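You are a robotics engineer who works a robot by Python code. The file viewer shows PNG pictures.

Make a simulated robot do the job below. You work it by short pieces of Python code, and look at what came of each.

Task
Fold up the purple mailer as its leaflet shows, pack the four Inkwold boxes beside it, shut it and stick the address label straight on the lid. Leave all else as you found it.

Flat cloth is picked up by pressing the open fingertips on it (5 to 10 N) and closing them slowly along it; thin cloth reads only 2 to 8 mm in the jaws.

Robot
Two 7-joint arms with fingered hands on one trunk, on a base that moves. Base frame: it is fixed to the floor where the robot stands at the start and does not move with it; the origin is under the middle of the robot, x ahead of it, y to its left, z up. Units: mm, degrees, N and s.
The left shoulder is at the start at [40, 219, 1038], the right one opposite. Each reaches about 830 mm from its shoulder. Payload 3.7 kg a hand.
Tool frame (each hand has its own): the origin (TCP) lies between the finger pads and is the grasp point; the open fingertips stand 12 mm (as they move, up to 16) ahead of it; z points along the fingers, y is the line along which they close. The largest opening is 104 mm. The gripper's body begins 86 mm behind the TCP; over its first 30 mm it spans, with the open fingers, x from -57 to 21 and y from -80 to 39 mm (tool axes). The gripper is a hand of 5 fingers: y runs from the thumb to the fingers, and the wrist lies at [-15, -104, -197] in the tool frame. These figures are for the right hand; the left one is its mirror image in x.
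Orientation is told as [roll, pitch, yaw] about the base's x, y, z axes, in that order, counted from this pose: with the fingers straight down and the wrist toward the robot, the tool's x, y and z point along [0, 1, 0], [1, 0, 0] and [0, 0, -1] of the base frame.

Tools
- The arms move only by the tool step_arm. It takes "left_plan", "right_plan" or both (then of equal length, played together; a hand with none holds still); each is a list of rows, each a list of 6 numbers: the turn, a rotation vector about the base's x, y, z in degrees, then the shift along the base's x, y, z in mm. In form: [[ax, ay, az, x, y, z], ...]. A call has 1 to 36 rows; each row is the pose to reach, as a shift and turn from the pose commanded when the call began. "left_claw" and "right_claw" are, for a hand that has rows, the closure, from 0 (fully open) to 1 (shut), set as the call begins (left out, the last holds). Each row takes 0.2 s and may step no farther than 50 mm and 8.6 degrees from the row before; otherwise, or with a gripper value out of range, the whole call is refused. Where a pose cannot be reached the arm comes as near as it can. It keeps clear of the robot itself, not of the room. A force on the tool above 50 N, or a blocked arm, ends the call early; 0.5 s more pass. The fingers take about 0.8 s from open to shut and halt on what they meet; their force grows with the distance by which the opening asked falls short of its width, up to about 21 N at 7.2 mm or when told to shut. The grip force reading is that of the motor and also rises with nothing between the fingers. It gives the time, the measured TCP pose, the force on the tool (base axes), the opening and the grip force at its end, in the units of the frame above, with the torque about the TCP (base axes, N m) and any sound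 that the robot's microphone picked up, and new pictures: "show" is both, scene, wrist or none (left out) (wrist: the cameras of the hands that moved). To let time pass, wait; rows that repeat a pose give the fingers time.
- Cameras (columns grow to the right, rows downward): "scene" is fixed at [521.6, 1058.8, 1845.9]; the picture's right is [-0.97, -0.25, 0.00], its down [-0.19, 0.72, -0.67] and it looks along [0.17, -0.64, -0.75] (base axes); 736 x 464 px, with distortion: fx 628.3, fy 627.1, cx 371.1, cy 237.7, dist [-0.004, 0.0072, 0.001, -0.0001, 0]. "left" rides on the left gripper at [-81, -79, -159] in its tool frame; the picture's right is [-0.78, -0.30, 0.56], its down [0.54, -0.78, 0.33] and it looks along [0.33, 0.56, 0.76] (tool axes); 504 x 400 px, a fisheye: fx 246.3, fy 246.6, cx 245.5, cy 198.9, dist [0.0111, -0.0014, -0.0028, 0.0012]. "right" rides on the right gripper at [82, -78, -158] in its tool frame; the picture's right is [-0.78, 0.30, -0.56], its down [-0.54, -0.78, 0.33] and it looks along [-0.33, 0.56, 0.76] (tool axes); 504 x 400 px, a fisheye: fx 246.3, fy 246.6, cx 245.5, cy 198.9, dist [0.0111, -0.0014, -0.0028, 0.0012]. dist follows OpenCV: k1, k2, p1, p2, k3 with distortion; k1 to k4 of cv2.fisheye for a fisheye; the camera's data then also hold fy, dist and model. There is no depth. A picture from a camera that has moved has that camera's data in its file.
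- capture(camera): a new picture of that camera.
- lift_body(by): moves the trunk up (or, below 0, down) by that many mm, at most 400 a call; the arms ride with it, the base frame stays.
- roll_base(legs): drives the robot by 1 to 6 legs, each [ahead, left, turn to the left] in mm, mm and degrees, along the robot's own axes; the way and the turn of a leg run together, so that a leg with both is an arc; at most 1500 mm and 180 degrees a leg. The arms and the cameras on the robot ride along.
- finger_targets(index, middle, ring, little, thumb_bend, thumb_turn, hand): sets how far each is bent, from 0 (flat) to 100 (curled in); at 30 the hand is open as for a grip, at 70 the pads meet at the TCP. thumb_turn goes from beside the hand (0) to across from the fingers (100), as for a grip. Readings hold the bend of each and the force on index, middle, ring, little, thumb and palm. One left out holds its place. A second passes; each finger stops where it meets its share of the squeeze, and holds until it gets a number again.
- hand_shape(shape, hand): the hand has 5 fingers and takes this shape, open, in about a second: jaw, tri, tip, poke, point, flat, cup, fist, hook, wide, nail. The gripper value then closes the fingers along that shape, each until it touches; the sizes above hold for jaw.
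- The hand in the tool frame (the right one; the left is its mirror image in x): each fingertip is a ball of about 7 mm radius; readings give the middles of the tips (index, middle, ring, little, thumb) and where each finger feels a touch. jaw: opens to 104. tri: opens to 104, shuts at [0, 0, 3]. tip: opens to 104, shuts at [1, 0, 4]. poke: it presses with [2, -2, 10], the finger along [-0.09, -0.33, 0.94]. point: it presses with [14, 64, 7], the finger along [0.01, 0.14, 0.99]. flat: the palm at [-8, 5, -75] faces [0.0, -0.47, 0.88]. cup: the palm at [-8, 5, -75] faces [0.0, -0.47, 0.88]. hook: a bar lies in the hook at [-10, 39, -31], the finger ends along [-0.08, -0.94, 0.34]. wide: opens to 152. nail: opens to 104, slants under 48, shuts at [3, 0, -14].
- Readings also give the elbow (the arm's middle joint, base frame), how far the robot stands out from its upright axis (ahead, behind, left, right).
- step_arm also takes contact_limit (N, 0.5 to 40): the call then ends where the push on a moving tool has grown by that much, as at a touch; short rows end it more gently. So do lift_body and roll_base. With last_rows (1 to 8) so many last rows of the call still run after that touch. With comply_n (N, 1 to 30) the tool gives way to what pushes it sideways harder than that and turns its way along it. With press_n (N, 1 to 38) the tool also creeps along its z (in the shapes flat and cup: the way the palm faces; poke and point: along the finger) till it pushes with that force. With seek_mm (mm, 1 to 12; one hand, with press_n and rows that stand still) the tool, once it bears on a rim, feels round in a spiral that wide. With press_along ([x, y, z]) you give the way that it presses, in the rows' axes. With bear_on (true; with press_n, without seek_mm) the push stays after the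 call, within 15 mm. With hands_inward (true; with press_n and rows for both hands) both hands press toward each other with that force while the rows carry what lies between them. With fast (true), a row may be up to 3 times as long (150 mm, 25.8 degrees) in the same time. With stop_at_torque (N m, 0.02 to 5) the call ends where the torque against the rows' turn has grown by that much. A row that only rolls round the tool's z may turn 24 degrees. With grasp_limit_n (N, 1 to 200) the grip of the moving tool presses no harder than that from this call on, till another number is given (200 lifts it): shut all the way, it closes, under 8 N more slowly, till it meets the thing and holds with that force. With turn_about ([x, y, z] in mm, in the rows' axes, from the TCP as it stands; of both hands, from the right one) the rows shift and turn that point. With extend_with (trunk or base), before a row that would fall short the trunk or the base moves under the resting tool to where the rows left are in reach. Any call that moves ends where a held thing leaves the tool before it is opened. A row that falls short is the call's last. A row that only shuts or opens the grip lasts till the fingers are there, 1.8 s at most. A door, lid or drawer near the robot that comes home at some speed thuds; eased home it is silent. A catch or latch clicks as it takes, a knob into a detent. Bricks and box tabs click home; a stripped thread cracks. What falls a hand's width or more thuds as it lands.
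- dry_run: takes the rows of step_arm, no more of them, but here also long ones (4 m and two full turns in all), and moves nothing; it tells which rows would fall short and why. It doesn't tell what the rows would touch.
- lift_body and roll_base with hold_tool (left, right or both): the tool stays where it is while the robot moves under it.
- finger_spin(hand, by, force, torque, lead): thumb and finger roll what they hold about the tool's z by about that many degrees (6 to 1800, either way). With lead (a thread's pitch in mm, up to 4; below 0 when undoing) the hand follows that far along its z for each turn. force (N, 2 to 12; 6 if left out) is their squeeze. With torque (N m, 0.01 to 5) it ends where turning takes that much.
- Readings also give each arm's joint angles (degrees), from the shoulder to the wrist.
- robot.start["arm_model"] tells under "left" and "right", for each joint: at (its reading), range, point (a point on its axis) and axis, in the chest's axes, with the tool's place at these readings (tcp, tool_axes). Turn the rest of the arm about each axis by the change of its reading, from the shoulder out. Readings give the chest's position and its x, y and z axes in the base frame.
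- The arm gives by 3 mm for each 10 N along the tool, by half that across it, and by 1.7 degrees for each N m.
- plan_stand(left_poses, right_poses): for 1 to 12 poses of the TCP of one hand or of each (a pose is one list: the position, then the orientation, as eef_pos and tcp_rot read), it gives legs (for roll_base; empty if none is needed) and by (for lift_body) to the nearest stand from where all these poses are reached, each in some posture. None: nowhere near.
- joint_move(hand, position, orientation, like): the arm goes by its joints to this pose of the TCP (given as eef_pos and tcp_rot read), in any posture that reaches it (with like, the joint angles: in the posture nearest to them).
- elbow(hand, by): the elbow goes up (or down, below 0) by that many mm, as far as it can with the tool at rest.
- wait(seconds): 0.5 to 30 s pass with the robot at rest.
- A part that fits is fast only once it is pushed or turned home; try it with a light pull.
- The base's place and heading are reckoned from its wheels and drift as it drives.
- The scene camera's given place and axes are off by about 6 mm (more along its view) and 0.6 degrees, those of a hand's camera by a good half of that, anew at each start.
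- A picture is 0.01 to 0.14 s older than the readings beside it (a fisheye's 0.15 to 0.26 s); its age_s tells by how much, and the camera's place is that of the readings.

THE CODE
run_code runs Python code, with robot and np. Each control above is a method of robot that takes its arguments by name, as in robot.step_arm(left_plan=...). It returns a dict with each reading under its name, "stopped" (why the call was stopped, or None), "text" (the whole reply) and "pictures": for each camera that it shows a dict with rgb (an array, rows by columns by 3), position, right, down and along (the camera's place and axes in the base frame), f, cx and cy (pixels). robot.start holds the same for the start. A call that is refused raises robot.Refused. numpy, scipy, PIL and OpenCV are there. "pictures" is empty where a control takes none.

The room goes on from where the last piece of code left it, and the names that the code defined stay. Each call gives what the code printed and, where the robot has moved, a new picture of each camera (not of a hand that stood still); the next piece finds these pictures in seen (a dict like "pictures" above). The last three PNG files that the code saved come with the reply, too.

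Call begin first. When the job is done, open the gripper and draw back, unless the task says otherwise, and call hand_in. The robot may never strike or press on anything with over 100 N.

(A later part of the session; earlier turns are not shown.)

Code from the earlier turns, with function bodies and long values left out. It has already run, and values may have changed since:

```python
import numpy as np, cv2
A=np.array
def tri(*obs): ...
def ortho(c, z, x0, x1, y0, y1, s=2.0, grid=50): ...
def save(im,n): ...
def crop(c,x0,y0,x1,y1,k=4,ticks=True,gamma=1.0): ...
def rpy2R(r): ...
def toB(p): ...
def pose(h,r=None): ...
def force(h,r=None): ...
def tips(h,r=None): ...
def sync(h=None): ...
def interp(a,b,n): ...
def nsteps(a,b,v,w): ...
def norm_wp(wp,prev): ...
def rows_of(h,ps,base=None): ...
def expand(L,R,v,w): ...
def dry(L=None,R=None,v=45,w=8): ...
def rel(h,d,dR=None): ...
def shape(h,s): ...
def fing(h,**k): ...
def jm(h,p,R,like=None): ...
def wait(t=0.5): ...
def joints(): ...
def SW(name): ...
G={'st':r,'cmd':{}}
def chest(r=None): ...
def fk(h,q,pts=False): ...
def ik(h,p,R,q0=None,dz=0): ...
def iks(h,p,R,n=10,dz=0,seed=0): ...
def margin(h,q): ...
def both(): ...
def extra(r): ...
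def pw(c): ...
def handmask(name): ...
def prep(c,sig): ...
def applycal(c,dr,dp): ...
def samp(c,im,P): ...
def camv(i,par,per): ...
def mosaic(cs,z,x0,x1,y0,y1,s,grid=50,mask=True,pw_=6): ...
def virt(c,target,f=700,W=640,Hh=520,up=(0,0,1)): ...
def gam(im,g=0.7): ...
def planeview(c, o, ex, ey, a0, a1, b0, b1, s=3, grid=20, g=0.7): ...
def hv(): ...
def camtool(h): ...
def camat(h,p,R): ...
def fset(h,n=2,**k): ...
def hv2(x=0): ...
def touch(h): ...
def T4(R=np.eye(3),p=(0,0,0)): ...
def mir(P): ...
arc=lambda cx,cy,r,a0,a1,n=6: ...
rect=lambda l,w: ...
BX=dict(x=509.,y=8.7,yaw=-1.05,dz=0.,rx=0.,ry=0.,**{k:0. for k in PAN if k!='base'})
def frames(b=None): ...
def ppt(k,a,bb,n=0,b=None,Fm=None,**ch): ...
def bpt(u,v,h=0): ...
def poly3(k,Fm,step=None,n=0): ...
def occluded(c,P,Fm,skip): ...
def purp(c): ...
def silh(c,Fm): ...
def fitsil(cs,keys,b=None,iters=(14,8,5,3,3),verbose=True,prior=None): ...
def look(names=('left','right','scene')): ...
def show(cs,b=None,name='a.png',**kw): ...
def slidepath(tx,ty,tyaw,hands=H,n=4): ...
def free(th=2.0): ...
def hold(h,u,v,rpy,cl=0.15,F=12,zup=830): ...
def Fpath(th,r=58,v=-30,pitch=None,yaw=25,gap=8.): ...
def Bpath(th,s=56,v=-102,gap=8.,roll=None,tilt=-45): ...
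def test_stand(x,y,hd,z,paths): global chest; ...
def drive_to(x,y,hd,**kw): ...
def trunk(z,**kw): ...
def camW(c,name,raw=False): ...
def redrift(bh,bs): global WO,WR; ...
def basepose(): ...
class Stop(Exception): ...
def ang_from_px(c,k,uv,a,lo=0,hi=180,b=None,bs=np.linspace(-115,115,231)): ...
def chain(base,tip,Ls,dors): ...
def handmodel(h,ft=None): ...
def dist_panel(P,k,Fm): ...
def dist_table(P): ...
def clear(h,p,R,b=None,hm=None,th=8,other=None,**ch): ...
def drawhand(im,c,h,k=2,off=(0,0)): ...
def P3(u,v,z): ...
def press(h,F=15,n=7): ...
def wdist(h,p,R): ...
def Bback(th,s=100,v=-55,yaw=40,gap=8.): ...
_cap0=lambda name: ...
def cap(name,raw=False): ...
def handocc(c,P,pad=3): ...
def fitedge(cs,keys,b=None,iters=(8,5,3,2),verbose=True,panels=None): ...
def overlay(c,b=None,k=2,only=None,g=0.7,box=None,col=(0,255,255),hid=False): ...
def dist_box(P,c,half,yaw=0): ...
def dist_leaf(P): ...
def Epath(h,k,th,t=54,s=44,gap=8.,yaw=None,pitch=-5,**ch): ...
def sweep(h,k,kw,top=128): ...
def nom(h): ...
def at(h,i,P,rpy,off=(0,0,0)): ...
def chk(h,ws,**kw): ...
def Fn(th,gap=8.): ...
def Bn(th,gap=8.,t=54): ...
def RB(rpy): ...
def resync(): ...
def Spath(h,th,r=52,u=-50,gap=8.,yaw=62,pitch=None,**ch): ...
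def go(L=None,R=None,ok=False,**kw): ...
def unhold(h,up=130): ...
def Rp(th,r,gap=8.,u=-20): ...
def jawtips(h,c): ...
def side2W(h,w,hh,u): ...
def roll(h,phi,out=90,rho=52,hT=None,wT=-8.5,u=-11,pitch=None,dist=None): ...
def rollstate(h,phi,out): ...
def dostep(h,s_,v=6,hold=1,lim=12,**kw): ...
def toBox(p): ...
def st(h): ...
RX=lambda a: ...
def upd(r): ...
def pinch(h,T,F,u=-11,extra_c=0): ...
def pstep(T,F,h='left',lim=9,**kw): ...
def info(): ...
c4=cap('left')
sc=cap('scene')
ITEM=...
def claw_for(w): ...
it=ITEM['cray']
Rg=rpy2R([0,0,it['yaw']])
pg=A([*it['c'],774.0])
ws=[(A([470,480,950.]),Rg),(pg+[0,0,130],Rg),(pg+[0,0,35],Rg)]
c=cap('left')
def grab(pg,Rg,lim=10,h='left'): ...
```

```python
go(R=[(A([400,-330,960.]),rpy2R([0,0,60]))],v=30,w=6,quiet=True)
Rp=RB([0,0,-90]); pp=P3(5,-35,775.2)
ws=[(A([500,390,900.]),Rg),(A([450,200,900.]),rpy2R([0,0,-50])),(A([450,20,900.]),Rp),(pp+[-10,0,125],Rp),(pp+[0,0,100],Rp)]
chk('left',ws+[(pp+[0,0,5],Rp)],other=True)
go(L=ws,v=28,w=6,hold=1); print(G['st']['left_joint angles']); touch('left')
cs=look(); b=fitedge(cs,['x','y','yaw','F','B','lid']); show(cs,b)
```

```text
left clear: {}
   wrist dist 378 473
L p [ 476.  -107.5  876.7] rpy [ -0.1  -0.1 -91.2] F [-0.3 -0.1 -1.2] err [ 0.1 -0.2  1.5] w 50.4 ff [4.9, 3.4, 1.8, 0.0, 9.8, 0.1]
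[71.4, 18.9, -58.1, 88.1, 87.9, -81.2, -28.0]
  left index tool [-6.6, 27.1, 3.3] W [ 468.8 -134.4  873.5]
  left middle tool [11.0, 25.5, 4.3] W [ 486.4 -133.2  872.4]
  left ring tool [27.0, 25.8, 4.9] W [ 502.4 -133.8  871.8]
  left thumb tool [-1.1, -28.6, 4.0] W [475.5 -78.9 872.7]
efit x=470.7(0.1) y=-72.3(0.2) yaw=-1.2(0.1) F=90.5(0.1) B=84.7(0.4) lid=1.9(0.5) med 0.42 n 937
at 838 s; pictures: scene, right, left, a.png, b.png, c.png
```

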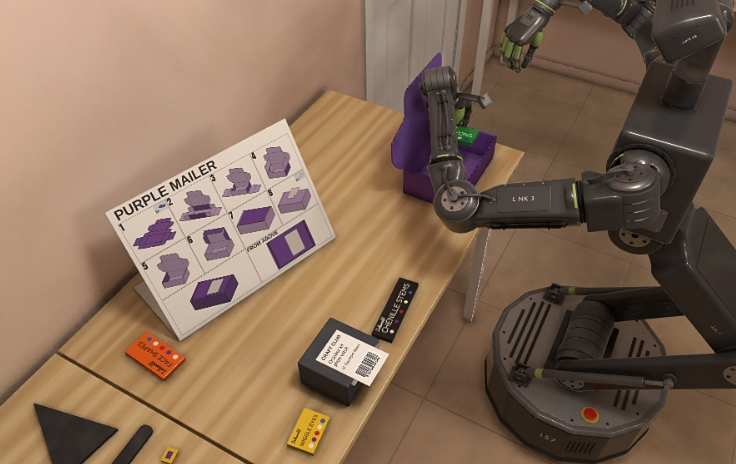

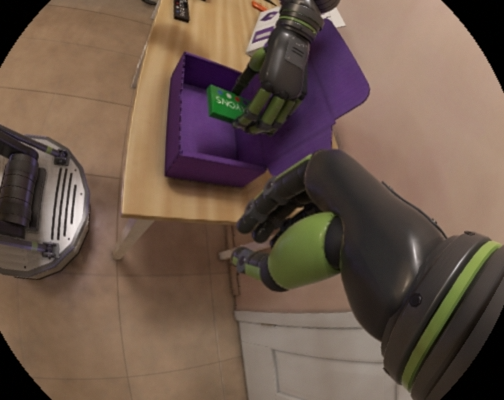

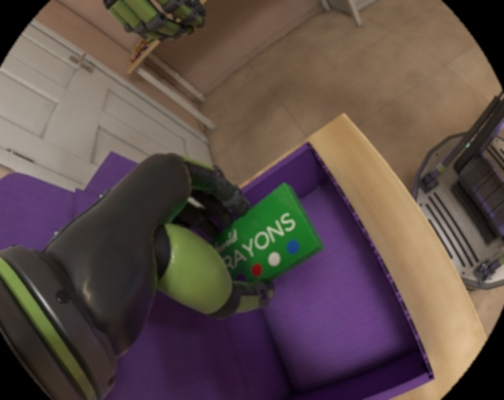

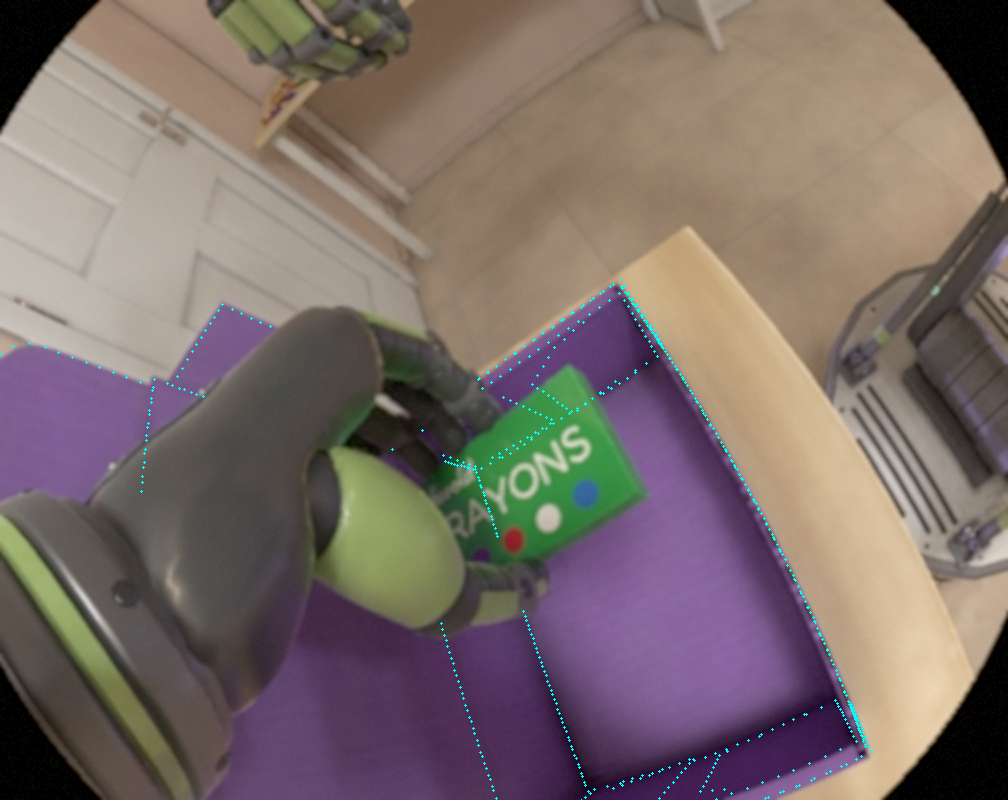

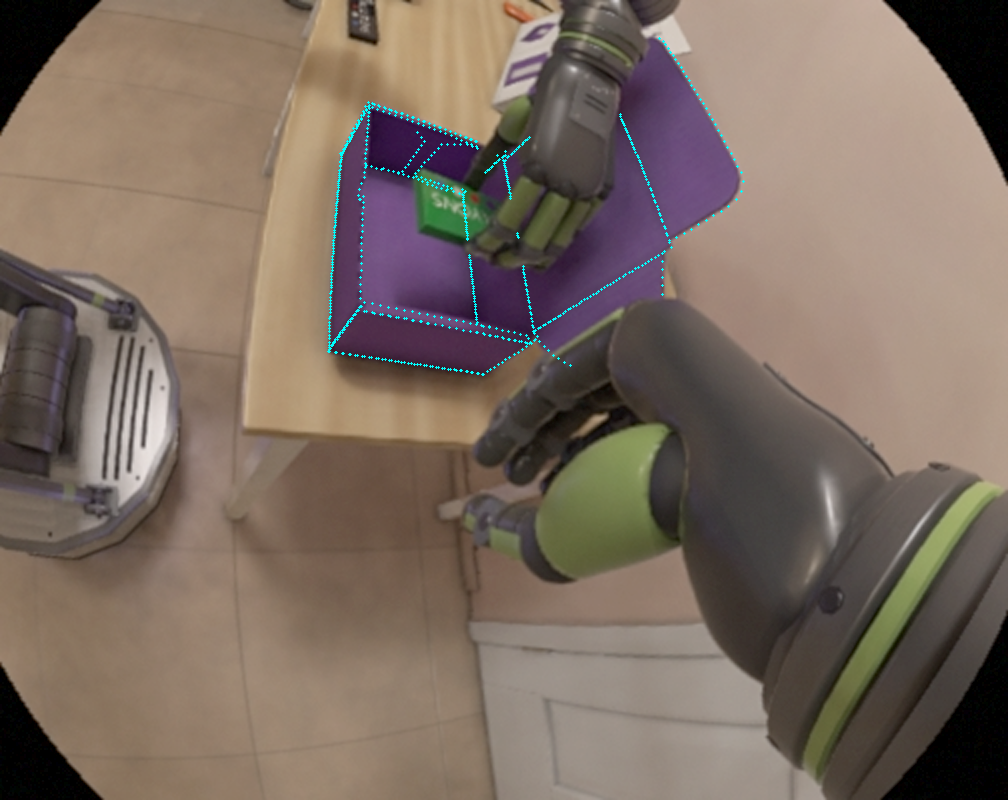

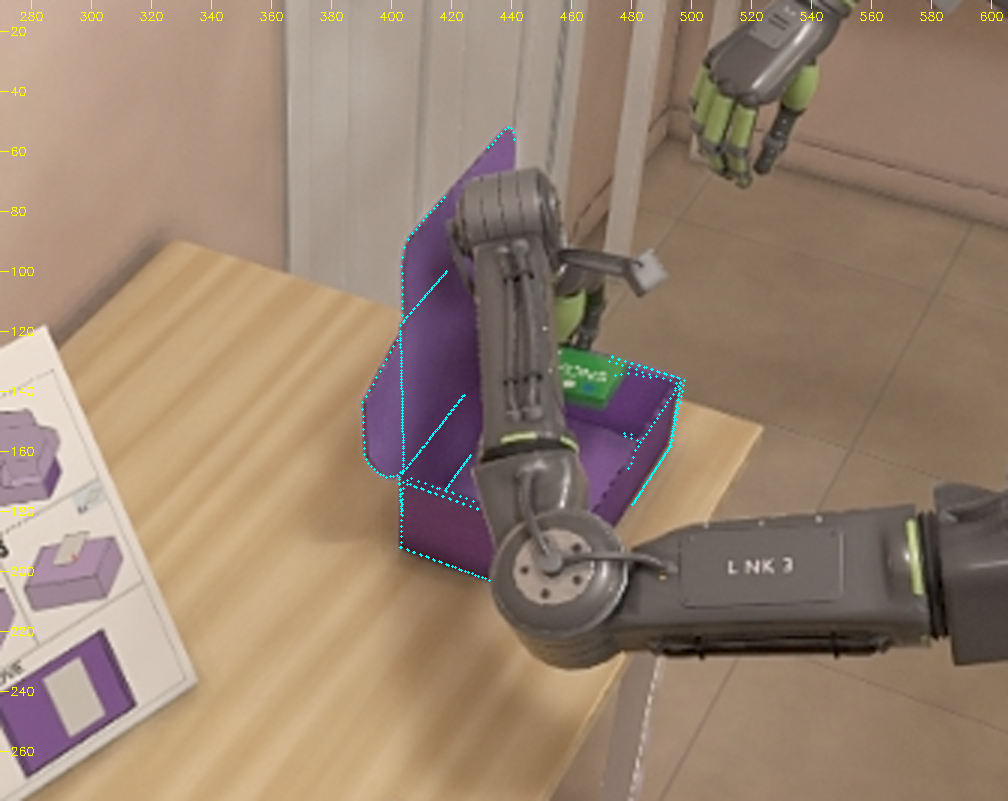

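```python
BX.update({k:b[k] for k in ['x','y','yaw']}); BX.update(F=90.3,B=86.5,lid=0)
def put(pp,Rp,cl,up=110,h='left'):
    K=h[0].upper()
    go(**{K:[(pp+[0,0,10],Rp)]},v=18,quiet=True,hold=1); print('F',force(h))
    r=go(**{K:[(pp+[0,0,-4],Rp)]},v=3,contact_limit=1.5); touch(h)
    r=go(**{K:[rel(h,[0,0,0])],K.lower()+'c':cl},hold=5,ok=True); touch(h); sync(h)
    p=pose(h)[0]
    go(**{K:[(p+[0,0,22],Rp)]},v=8,quiet=True,ok=True); print('F',force(h))
    go(**{K:[(p+[0,0,up],Rp)]},v=22,ok=True)
pp=P3(6,-35,775.2); Rp=RB([0,0,-90])
put(pp,Rp,claw_for(55.6+12))
cs=look(); save(ortho(cs[0],778,370,570,-210,60,s=3,grid=20),'a.png')
```

```text
F [ 0.1  0.4 -0.2]
  >> stopped in row 5 (left hand): the force on the tool changed by as much as was asked; the commanded pose now lies on the row's line, as far along as the tool got
L p [ 475.3 -107.9  777.6] rpy [ -0.1  -0.1 -91.2] F [-0.4 -0.2 -0.1] err [0. 0. 0.] w 50.6 ff [5.0, 3.6, 1.7, 0.1, 9.9, 0.0]
  left index tool [-5.9, 26.9, 4.8] W [ 468.8 -134.7  772.9]
  left middle tool [11.4, 26.4, 4.0] W [ 486.1 -134.6  773.6]
  left ring tool [26.3, 25.2, 2.5] W [ 501.  -133.7  775.1]
  left thumb tool [-0.5, -29.2, 3.2] W [475.4 -78.7 774.3]
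L p [ 475.3 -108.   777.6] rpy [ -0.1  -0.1 -91.2] F [-0.2 -0.6 -0.4] err [ 0.  -0.1  0. ] w 69.2 ff [0.0, 0.0, 0.1, 0.1, 0.0, 0.1]
left no touch
F [-0.1 -0.6 -0.2]
L p [ 475.  -107.3  888.3] rpy [  0.   -0.1 -91.2] F [ 0.1 -1.   0.3] err [-0.3  0.8  0.7] w 69.2 ff [0.0, 0.1, 0.0, 0.0, 0.0, 0.1]
at 845 s; pictures: scene, left, a.png
```

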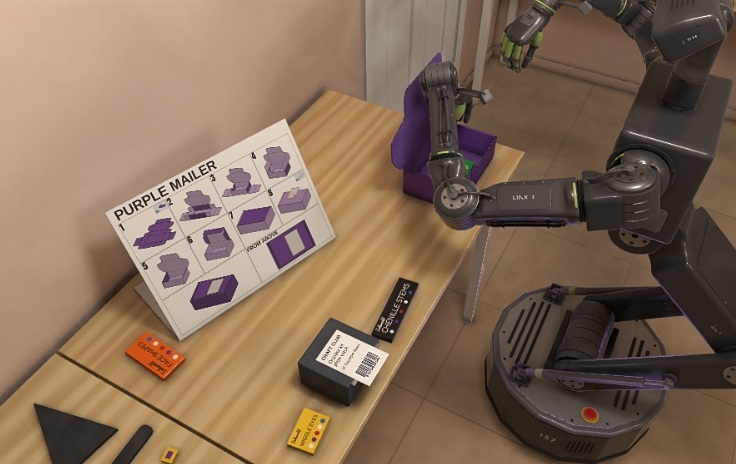

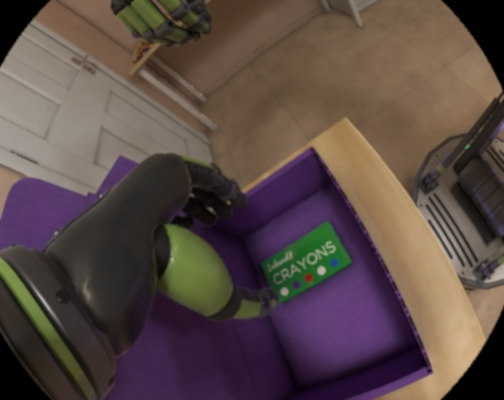

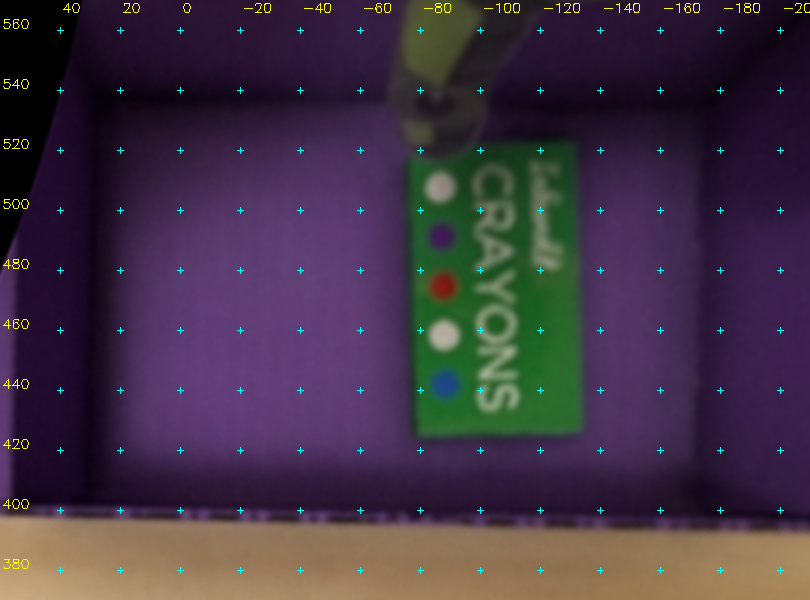

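```python
wl=[(A([440,-80,930.]),Rp),(A([410,100,950.]),rpy2R([0,0,-50])),(A([400,250,950.]),rpy2R([0,0,-10]))]
chk('left',wl,other=True)
wr=[(A([310,-330,960.]),rpy2R([0,0,50]))]
chk('right',wr)
go(L=wl,v=35,w=7); go(R=wr,v=30)
print(basepose())
```

```text
left clear: {}
   wrist dist 303 458
right clear: {}
   wrist dist 267 340
L p [400.8 250.2 949.6] rpy [  0.    0.1 -10.3] F [0.5 0.2 0.7] err [ 0.8  0.2 -0.4] w 69.2 ff [0.1, 0.0, 0.0, 0.0, 0.0, 0.0]
R p [ 308.3 -327.2  959.9] rpy [-0.2 -0.2 50.1] F [ 0.9 -0.3  0. ] err [-1.7  2.8 -0.1] w 10.2 ff [0.0, 0.1, 0.0, 0.1, 0.1, 0.0]
(np.float64(7.620176168821138), np.float64(-79.83437672160335), np.float64(-0.6228943622361509))
at 851 s; pictures: scene, right, left
```

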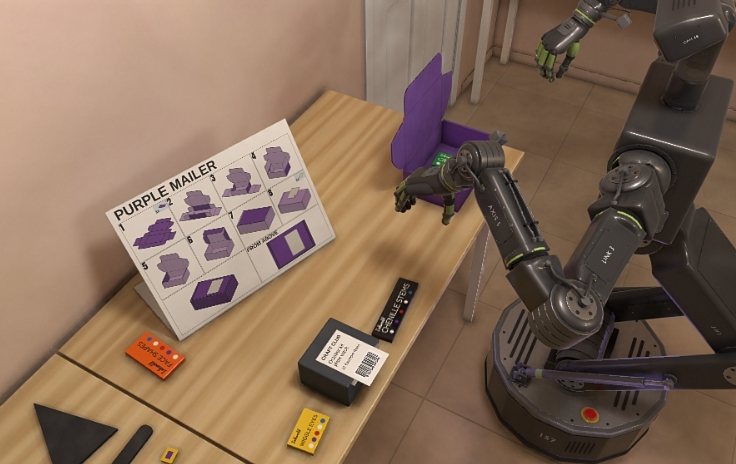

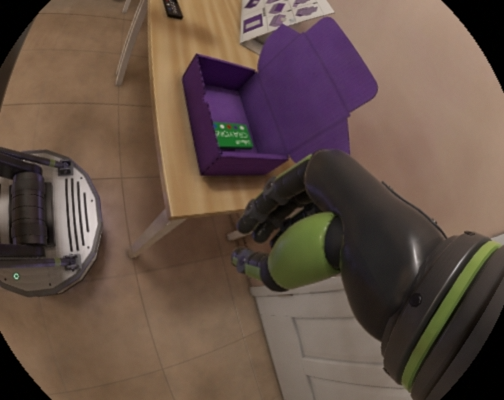

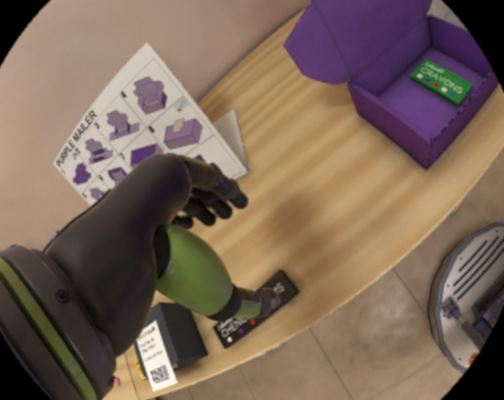

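```python
drive_to(9,110,-0.6)
it=ITEM['wig']; Rg=rpy2R([0,0,it['yaw']]); pg=A([*it['c'],773.8])
ws=[(pg+[0,0,170],Rg),(pg+[0,0,45],Rg)]
chk('left',ws+[(pg,Rg)])
go(L=ws[:1],v=30,w=7,lc=claw_for(it['w']+24),hold=2,grasp_limit_n=200); wait(0.5); c3=cap('left')
save(ortho(c3,775,340,520,600,790,s=4,grid=20),'a.png')
```

```text
base [  8.3 113.2  -0.6]
left clear: {'table~middle3': 2.0, 'table~thumb3': 2.0, 'table~index3': 3.0}
   wrist dist 316 465
L p [427.6 696.4 942.8] rpy [0.3 0.  6.1] F [-0.3 -0.5  0.1] err [ 2.  -0.2 -1. ] w 77.0 ff [0.0, 0.0, 0.0, 0.0, 0.0, 0.0]
at 856 s; pictures: scene, right, left, a.png
```

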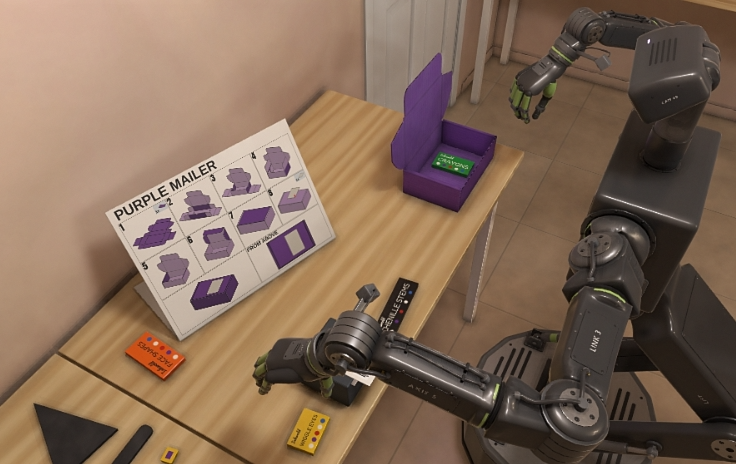

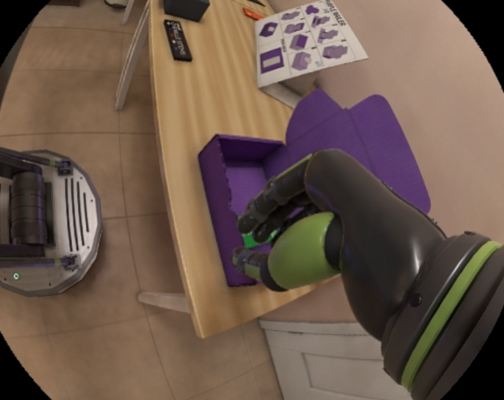

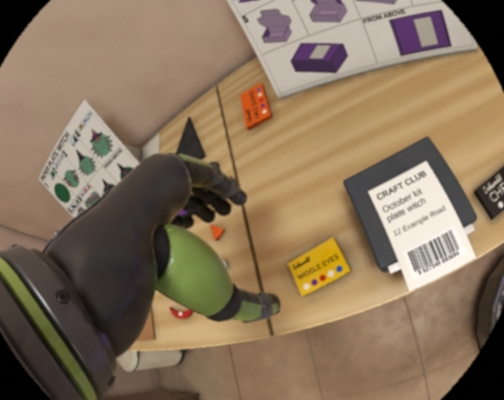

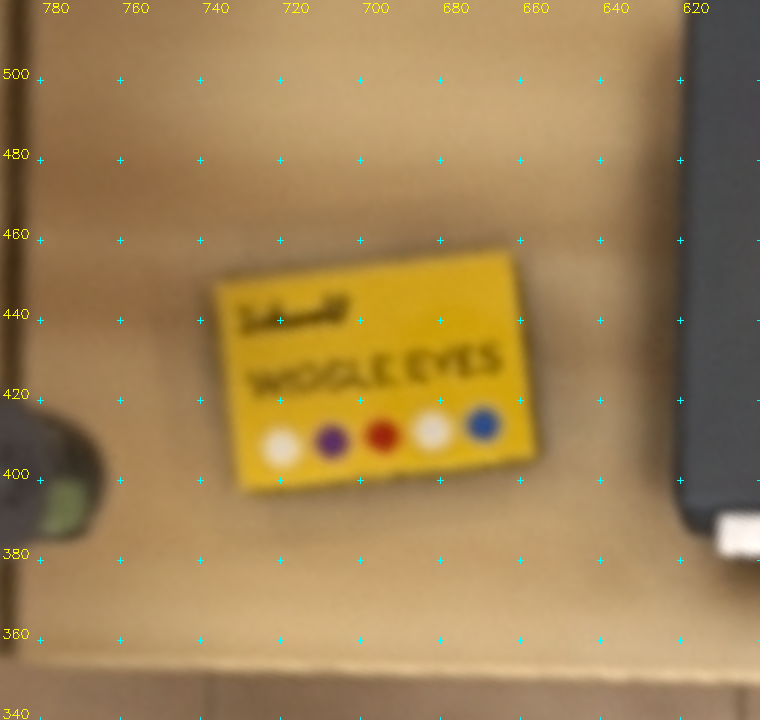

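```python
pg=A([427.2,696.2,773.8])
go(L=[(pg+[0,0,30],Rg)],v=22,hold=1); print(G['st']['left_elbow'],[t.round(1).tolist() for t in tips('left')])
c4=cap('left')
grab(pg,Rg)
go(L=[rel('left',[0,0,25])],v=8,hold=1); touch('left')
save(ortho(c4,775,360,500,630,770,s=4,grid=20),'a.png')
```

```text
L p [429.  696.1 802.7] rpy [0.2 0.  6.2] F [-0.3  0.1 -0.2] err [ 1.8 -0.1 -1.1] w 77.0 ff [0.0, 0.0, 0.1, 0.1, 0.1, 0.1]
[384.6, 626.5, 1079.2] [[474.3, 695.5, 799.3], [472.2, 712.2, 798.3], [471.6, 727.5, 802.9], [468.2, 742.6, 815.5], [383.8, 690.3, 799.3]]
L p [429.7 695.  773.6] rpy [0.3 0.  6.1] F [0.1 0.3 0.8] err [ 2.5 -1.2 -0.2] w 77.0 ff [0.0, 0.0, 0.1, 0.0, 0.1, 0.0]
left no touch
L p [429.6 695.1 774. ] rpy [0.4 0.  6.1] F [ 0.3 -0.2  0.3] err [ 2.4 -1.1  0.2] w 46.1 ff [6.0, 2.7, 1.2, 0.1, 9.9, 0.1]
  left index tool [-5.8, 24.2, 3.6] W [454.2 691.9 770.4]
  left middle tool [10.8, 23.3, 4.2] W [451.6 708.3 769.9]
  left ring tool [27.3, 21.8, 2.7] W [448.4 724.6 771.5]
  left thumb tool [0.0, -27.9, 3.7] W [401.8 692.2 770.3]
L p [428.1 696.1 799.4] rpy [0.3 0.  6.1] F [ 0.2 -0.1 -0.2] err [ 0.9 -0.1  0.6] w 46.0 ff [6.0, 2.6, 1.2, 0.1, 10.0, 0.0]
  left index tool [-5.6, 24.0, 4.3] W [452.6 693.1 795.1]
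  left middle tool [12.1, 23.6, 4.6] W [450.3 710.7 794.9]
  left ring tool [27.0, 22.2, 2.6] W [447.3 725.3 796.9]
  left thumb tool [-0.8, -27.6, 3.2] W [400.8 692.4 796.2]
at 863 s; pictures: scene, left, a.png
```

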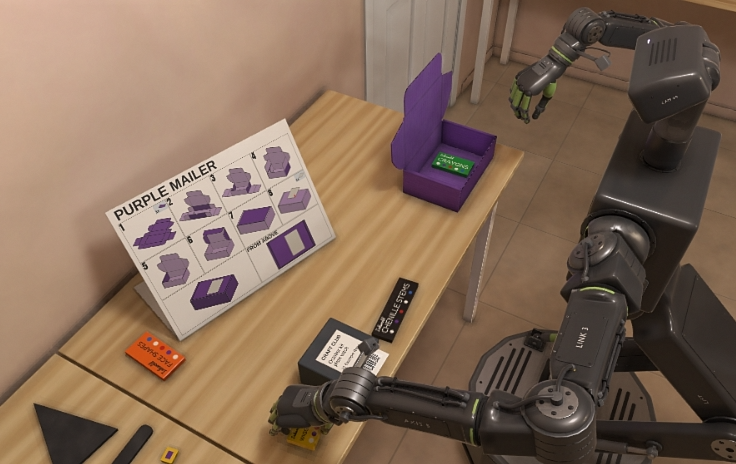

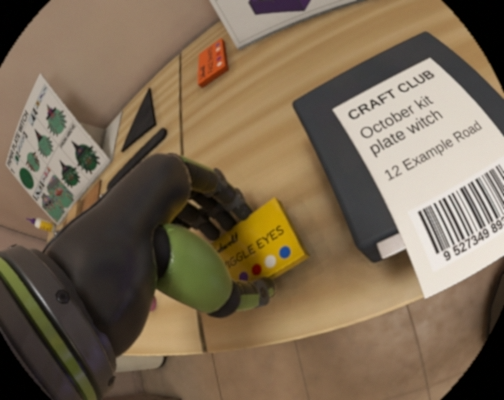

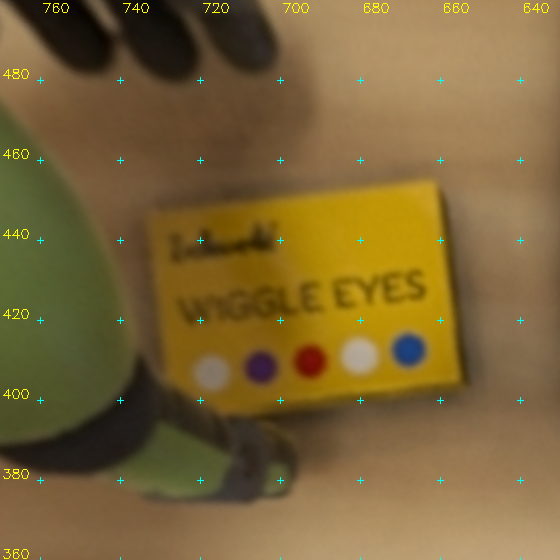

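```python
go(L=[rel('left',[0,0,125])],v=25,quiet=True)
wr=[(A([320,-230,960.]),rpy2R([0,0,50]))]; chk('right',wr); go(R=wr,v=30,quiet=True)
pp=P3(6,42,776); Rp=RB([0,0,-90])
ws=[(A([440,450,925.]),rpy2R([0,0,-10])),(A([450,200,900.]),rpy2R([0,0,-60])),(A([455,60,890.]),Rp),(pp+[0,0,100],Rp)]
chk('left',ws+[(pp+[0,0,5],Rp)],other=True)
go(L=ws,v=28,w=6,hold=1); print(G['st']['left_joint angles']); touch('left')
cs=look(); b=fitedge(cs[:2],['x','y','yaw'],iters=(12,8,5,3,2)); bs=fitedge(cs[2:],['x','y','yaw']); show(cs,b)
```

```text
right clear: {}
   wrist dist 275 325
left clear: {}
   wrist dist 327 521
L p [477.6 -31.8 875.4] rpy [  0.1  -0.3 -91.1] F [ 0.  -0.5 -0.9] err [ 0.  -1.4 -0.6] w 46.2 ff [6.1, 2.3, 1.2, 0.0, 9.6, 0.0]
[74.5, 1.1, -61.6, 73.5, 81.7, -77.0, -25.4]
  left index tool [-6.7, 24.1, 4.4] W [470.5 -55.7 871.1]
  left middle tool [9.8, 22.1, 3.9] W [487.  -54.1 871.6]
  left ring tool [27.1, 22.2, 3.8] W [504.3 -54.5 871.8]
  left thumb tool [-0.6, -28.4, 2.8] W [477.6  -3.4 872.5]
efit x=471.2(0.1) y=-72.1(0.1) yaw=-1.2(0.1) med 0.49 n 684
efit x=473.7(0.3) y=-73.6(0.7) yaw=-1.3(0.1) med 0.01 n 236
at 874 s; pictures: scene, right, left, a.png, b.png, c.png
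```

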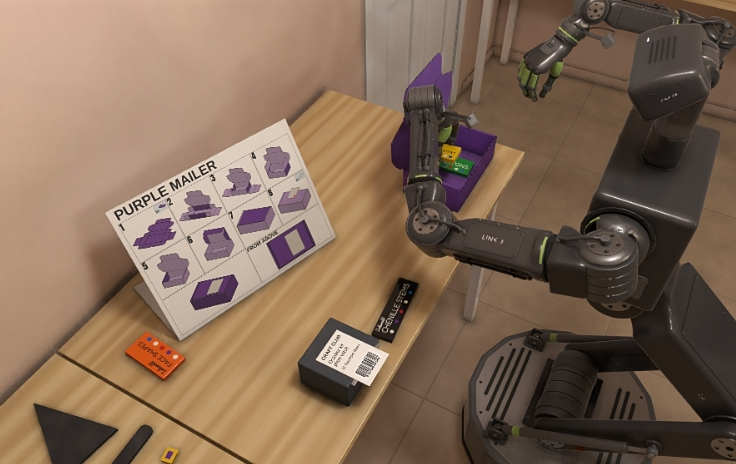

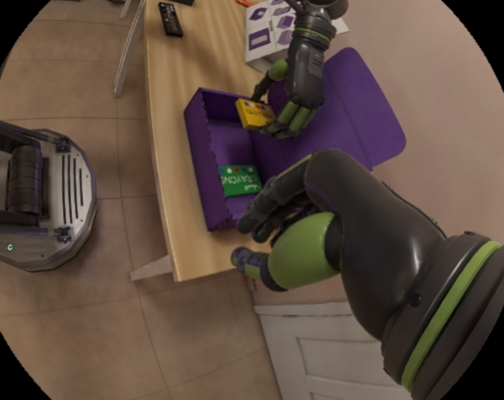

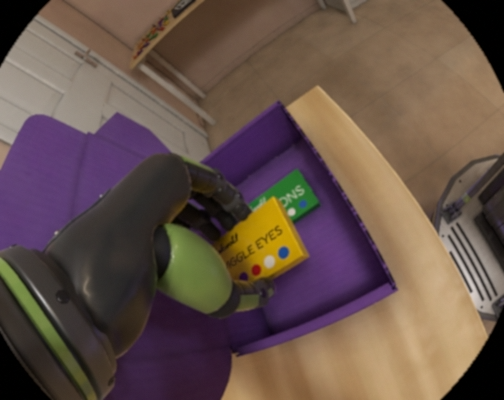

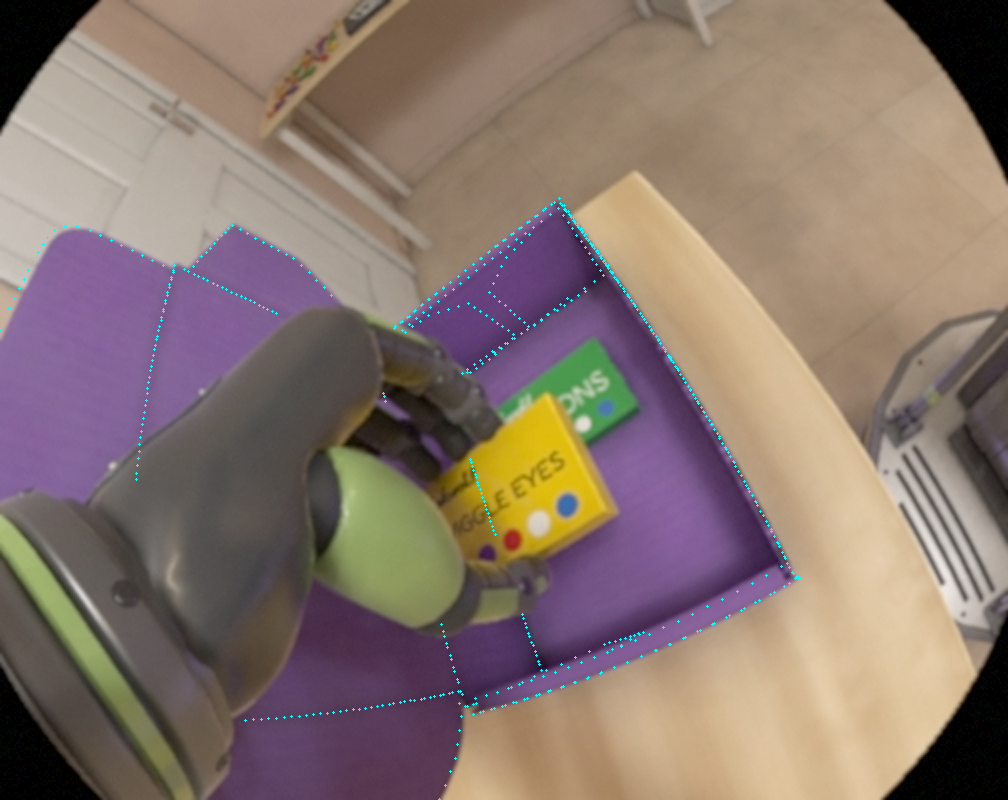

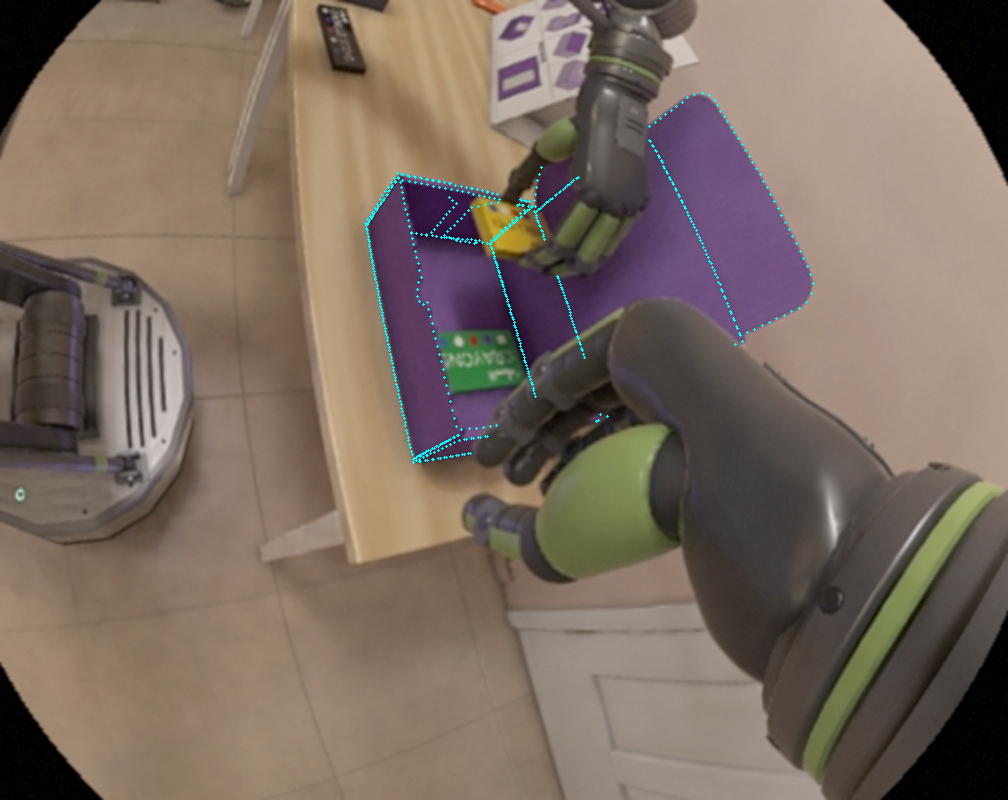

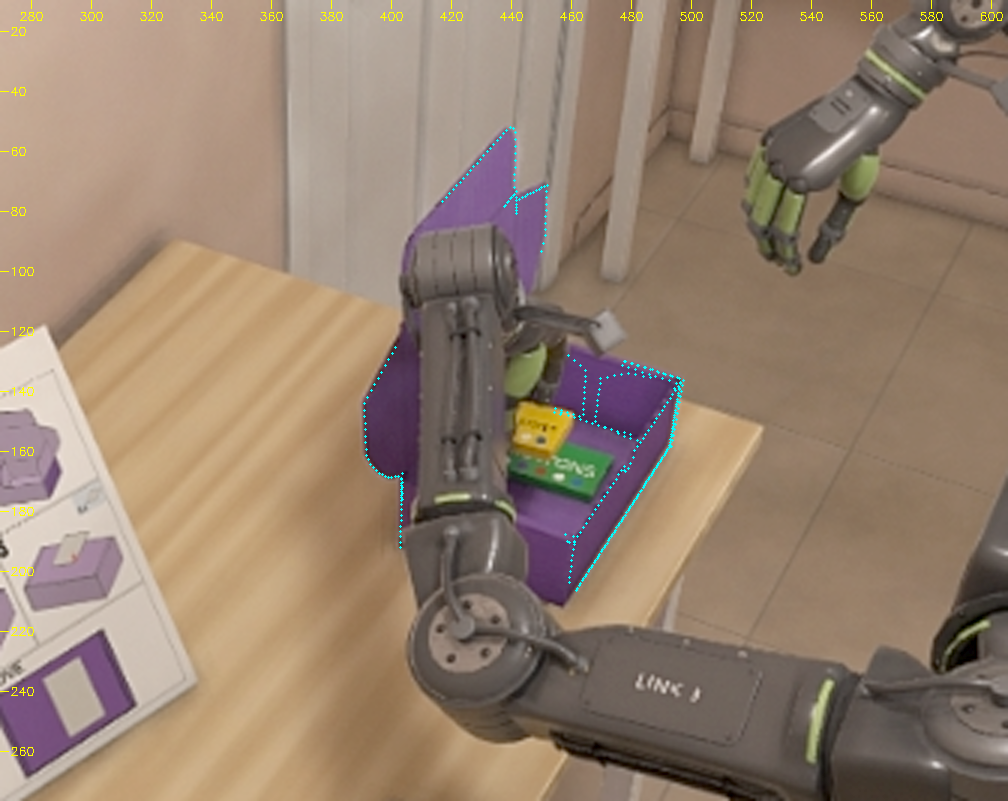

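```python
BX.update({k:b[k] for k in ['x','y','yaw']})
pt=pose('left')[0]
v0=virt(cs[0],pt,f=900,W=700,Hh=560); v1=virt(cs[1],pt,f=1500,W=700,Hh=560); v2=virt(cs[2],pt,f=4000,W=700,Hh=560)
for v,n in zip((v0,v1,v2),'abc'): save(crop(v,0,0,700,560,k=1,gamma=0.8),n+'.png')
```

```text
at 874 s; pictures: a.png, b.png, c.png
```

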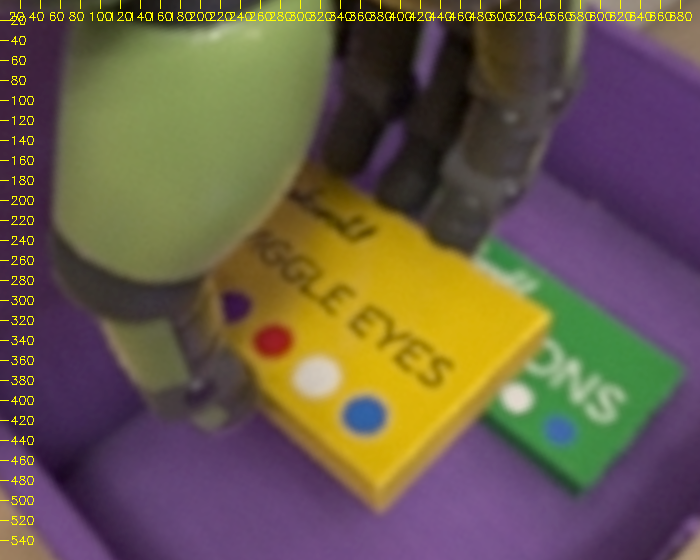

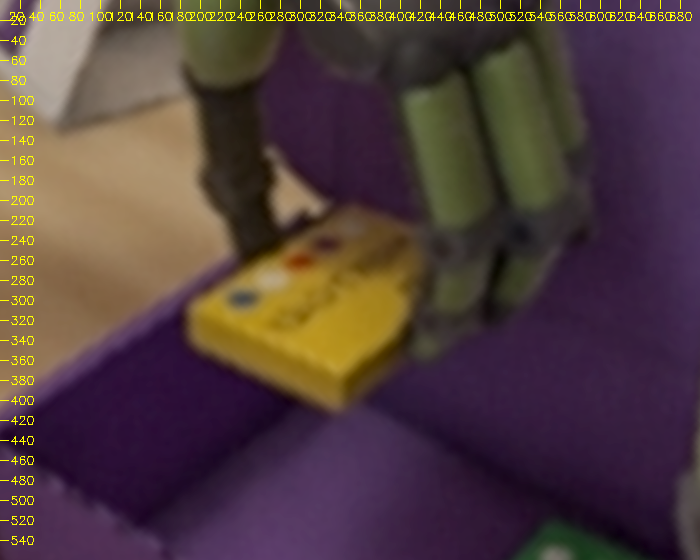

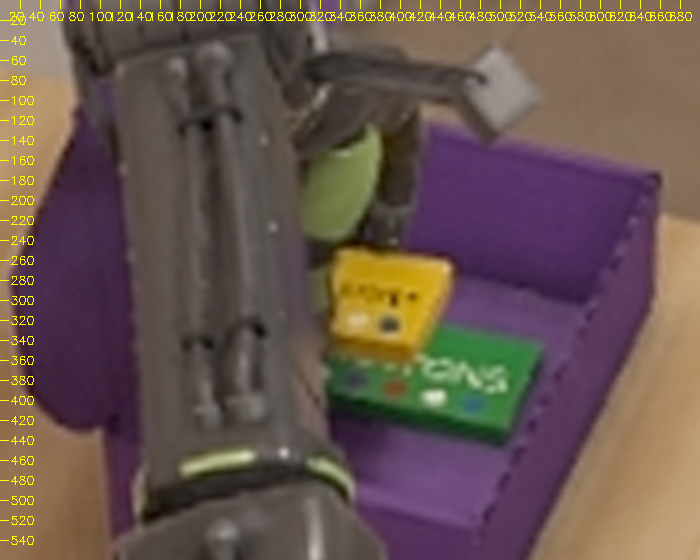

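```python
for nm,o in {'nearL':((v0,(378,483)),(v1,(188,308))),'nearR':((v0,(552,315)),(v1,(340,375))),'blue':((v0,(364,415)),(v1,(243,299))),'red':((v0,(273,341)),(v1,(300,261))),'purple':((v0,(232,307)),(v1,(327,243))),'nearLb':((v0,(382,513)),(v1,(192,343)))}.items():
    print(nm,tri(*o))
```

```text
nearL (array([442.5,  -4. , 874.3]), [0.5, 0.5])
nearR (array([443.1, -54.7, 874.9]), [0.1, 0.1])
blue (array([454.6, -12.5, 873.6]), [0.1, 0.1])
red (array([479.8, -11.9, 872.2]), [0.3, 0.3])
purple (array([492.4, -11.8, 871.5]), [0.4, 0.4])
nearLb (array([441.7,  -4.4, 862.6]), [0.2, 0.2])
at 874 s; pictures: none, as the robot has not moved
```

```python
def put(pp,Rp,cl,up=110,h='left',cl_=2.2):
    K=h[0].upper()
    go(**{K:[(pp+[0,0,9],Rp)]},v=18,quiet=True,hold=1); print('F',force(h))
    r=go(**{K:[(pp+[0,0,-3],Rp)]},v=3,contact_limit=cl_); touch(h)
    r=go(**{K:[rel(h,[0,0,0])],K.lower()+'c':cl},hold=5,ok=True); touch(h); sync(h)
    p=pose(h)[0]
    go(**{K:[(p+[0,0,22],Rp)]},v=8,quiet=True,ok=True); print('F',force(h))
    go(**{K:[(p+[0,0,up],Rp)]},v=22,ok=True)
pp=P3(5,42,778); Rp=RB([0,0,-90])
put(pp,Rp,claw_for(51.6+9))
cs=look(); save(ortho(cs[0],776,370,570,-210,60,s=3,grid=20),'a.png')
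```

```text
F [0.1 0.6 0.5]
  >> stopped in row 4 (left hand): the force on the tool changed by as much as was asked; the commanded pose now lies on the row's line, as far along as the tool got
L p [478.3 -30.7 783. ] rpy [  0.2  -0.4 -91.1] F [0.4 0.9 2.2] err [0. 0. 0.] w 45.3 ff [5.9, 2.6, 3.0, 0.0, 9.2, 0.0]
  left index tool [-7.3, 24.7, 4.4] W [470.5 -55.3 778.7]
  left middle tool [11.1, 22.2, 4.6] W [489.  -53.1 778.6]
  left ring tool [26.0, 21.9, 6.1] W [503.9 -53.1 777.1]
  left thumb tool [-1.0, -27.6, 2.2] W [477.9  -3.1 780.6]
L p [478.6 -31.4 782.3] rpy [  0.1  -0.3 -91.1] F [0.5 0.3 0.3] err [ 0.3 -0.8 -0.7] w 62.6 ff [0.0, 0.1, 0.0, 0.0, 0.0, 0.1]
left no touch
F [-0.4 -0.8 -0.2]
L p [478.8 -30.8 890.4] rpy [ -0.3   0.2 -91.1] F [-0.   0.2  0.3] err [ 0.3  0.7 -1.9] w 62.6 ff [0.0, 0.1, 0.0, 0.0, 0.1, 0.1]
at 881 s; pictures: scene, left, a.png
```

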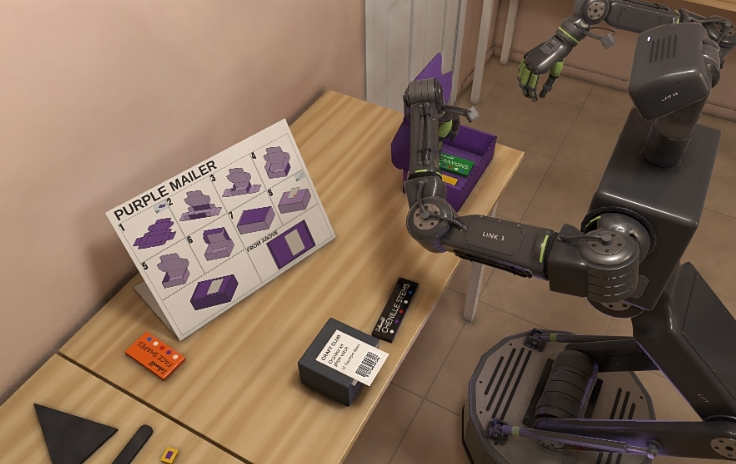

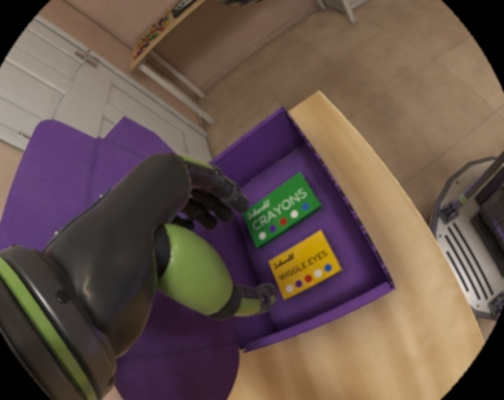

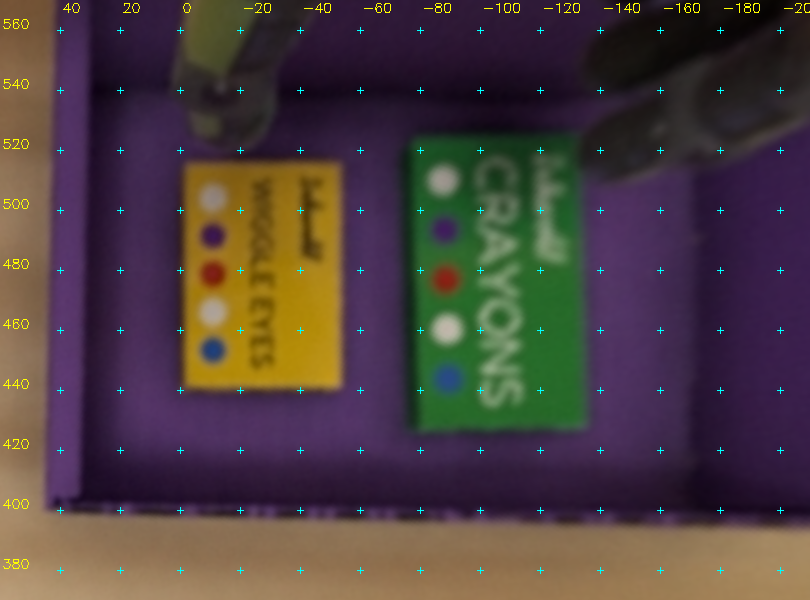

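```python
wl=[(A([450,-10,930.]),Rp),(A([420,150,950.]),rpy2R([0,0,-50])),(A([410,320,950.]),rpy2R([0,0,-10]))]
chk('left',wl,other=True); go(L=wl,v=35,w=7,grasp_limit_n=200,quiet=True)
drive_to(95,470,-0.6)
shape('left','wide'); nom('left')
ws=[(A([640,740,950.]),rpy2R([0,0,-6])),(A([735,735,930.]),rpy2R([0,0,-6]))]
chk('left',ws)
go(L=ws[:1],v=30,hold=2); wait(0.5); c5=cap('left')
go(L=ws[1:],v=30,hold=2); wait(0.5); c6=cap('left')
save(ortho(c5,778,680,880,600,790,s=4,grid=20),'a.png')
save(ortho(c6,778,680,880,600,790,s=4,grid=20),'b.png')
```

```text
left clear: {}
   wrist dist 276 505
base [ 93.2 469.   -0.8]
left tips [[-5.4, 80.9, -12.4], [10.9, 79.2, -10.6], [27.2, 78.7, -12.5], [45.4, 73.9, -33.9], [0.4, -81.1, -12.7]]
left clear: {}
   wrist dist 295 508
L p [641.1 739.5 950.3] rpy [-0.1  0.  -5.9] F [-0.  -0.4 -0.2] err [ 1.1 -0.5  0.3] w 151.6 ff [0.1, 0.0, 0.1, 0.0, 0.0, 0.1]
L p [734.  731.2 928.9] rpy [-0.1 -0.1 -5.9] F [-0.7  0.9 -0.3] err [-1.  -3.8 -1.1] w 151.6 ff [0.0, 0.1, 0.0, 0.1, 0.0, 0.1]
at 893 s; pictures: scene, right, left, a.png, b.png
```

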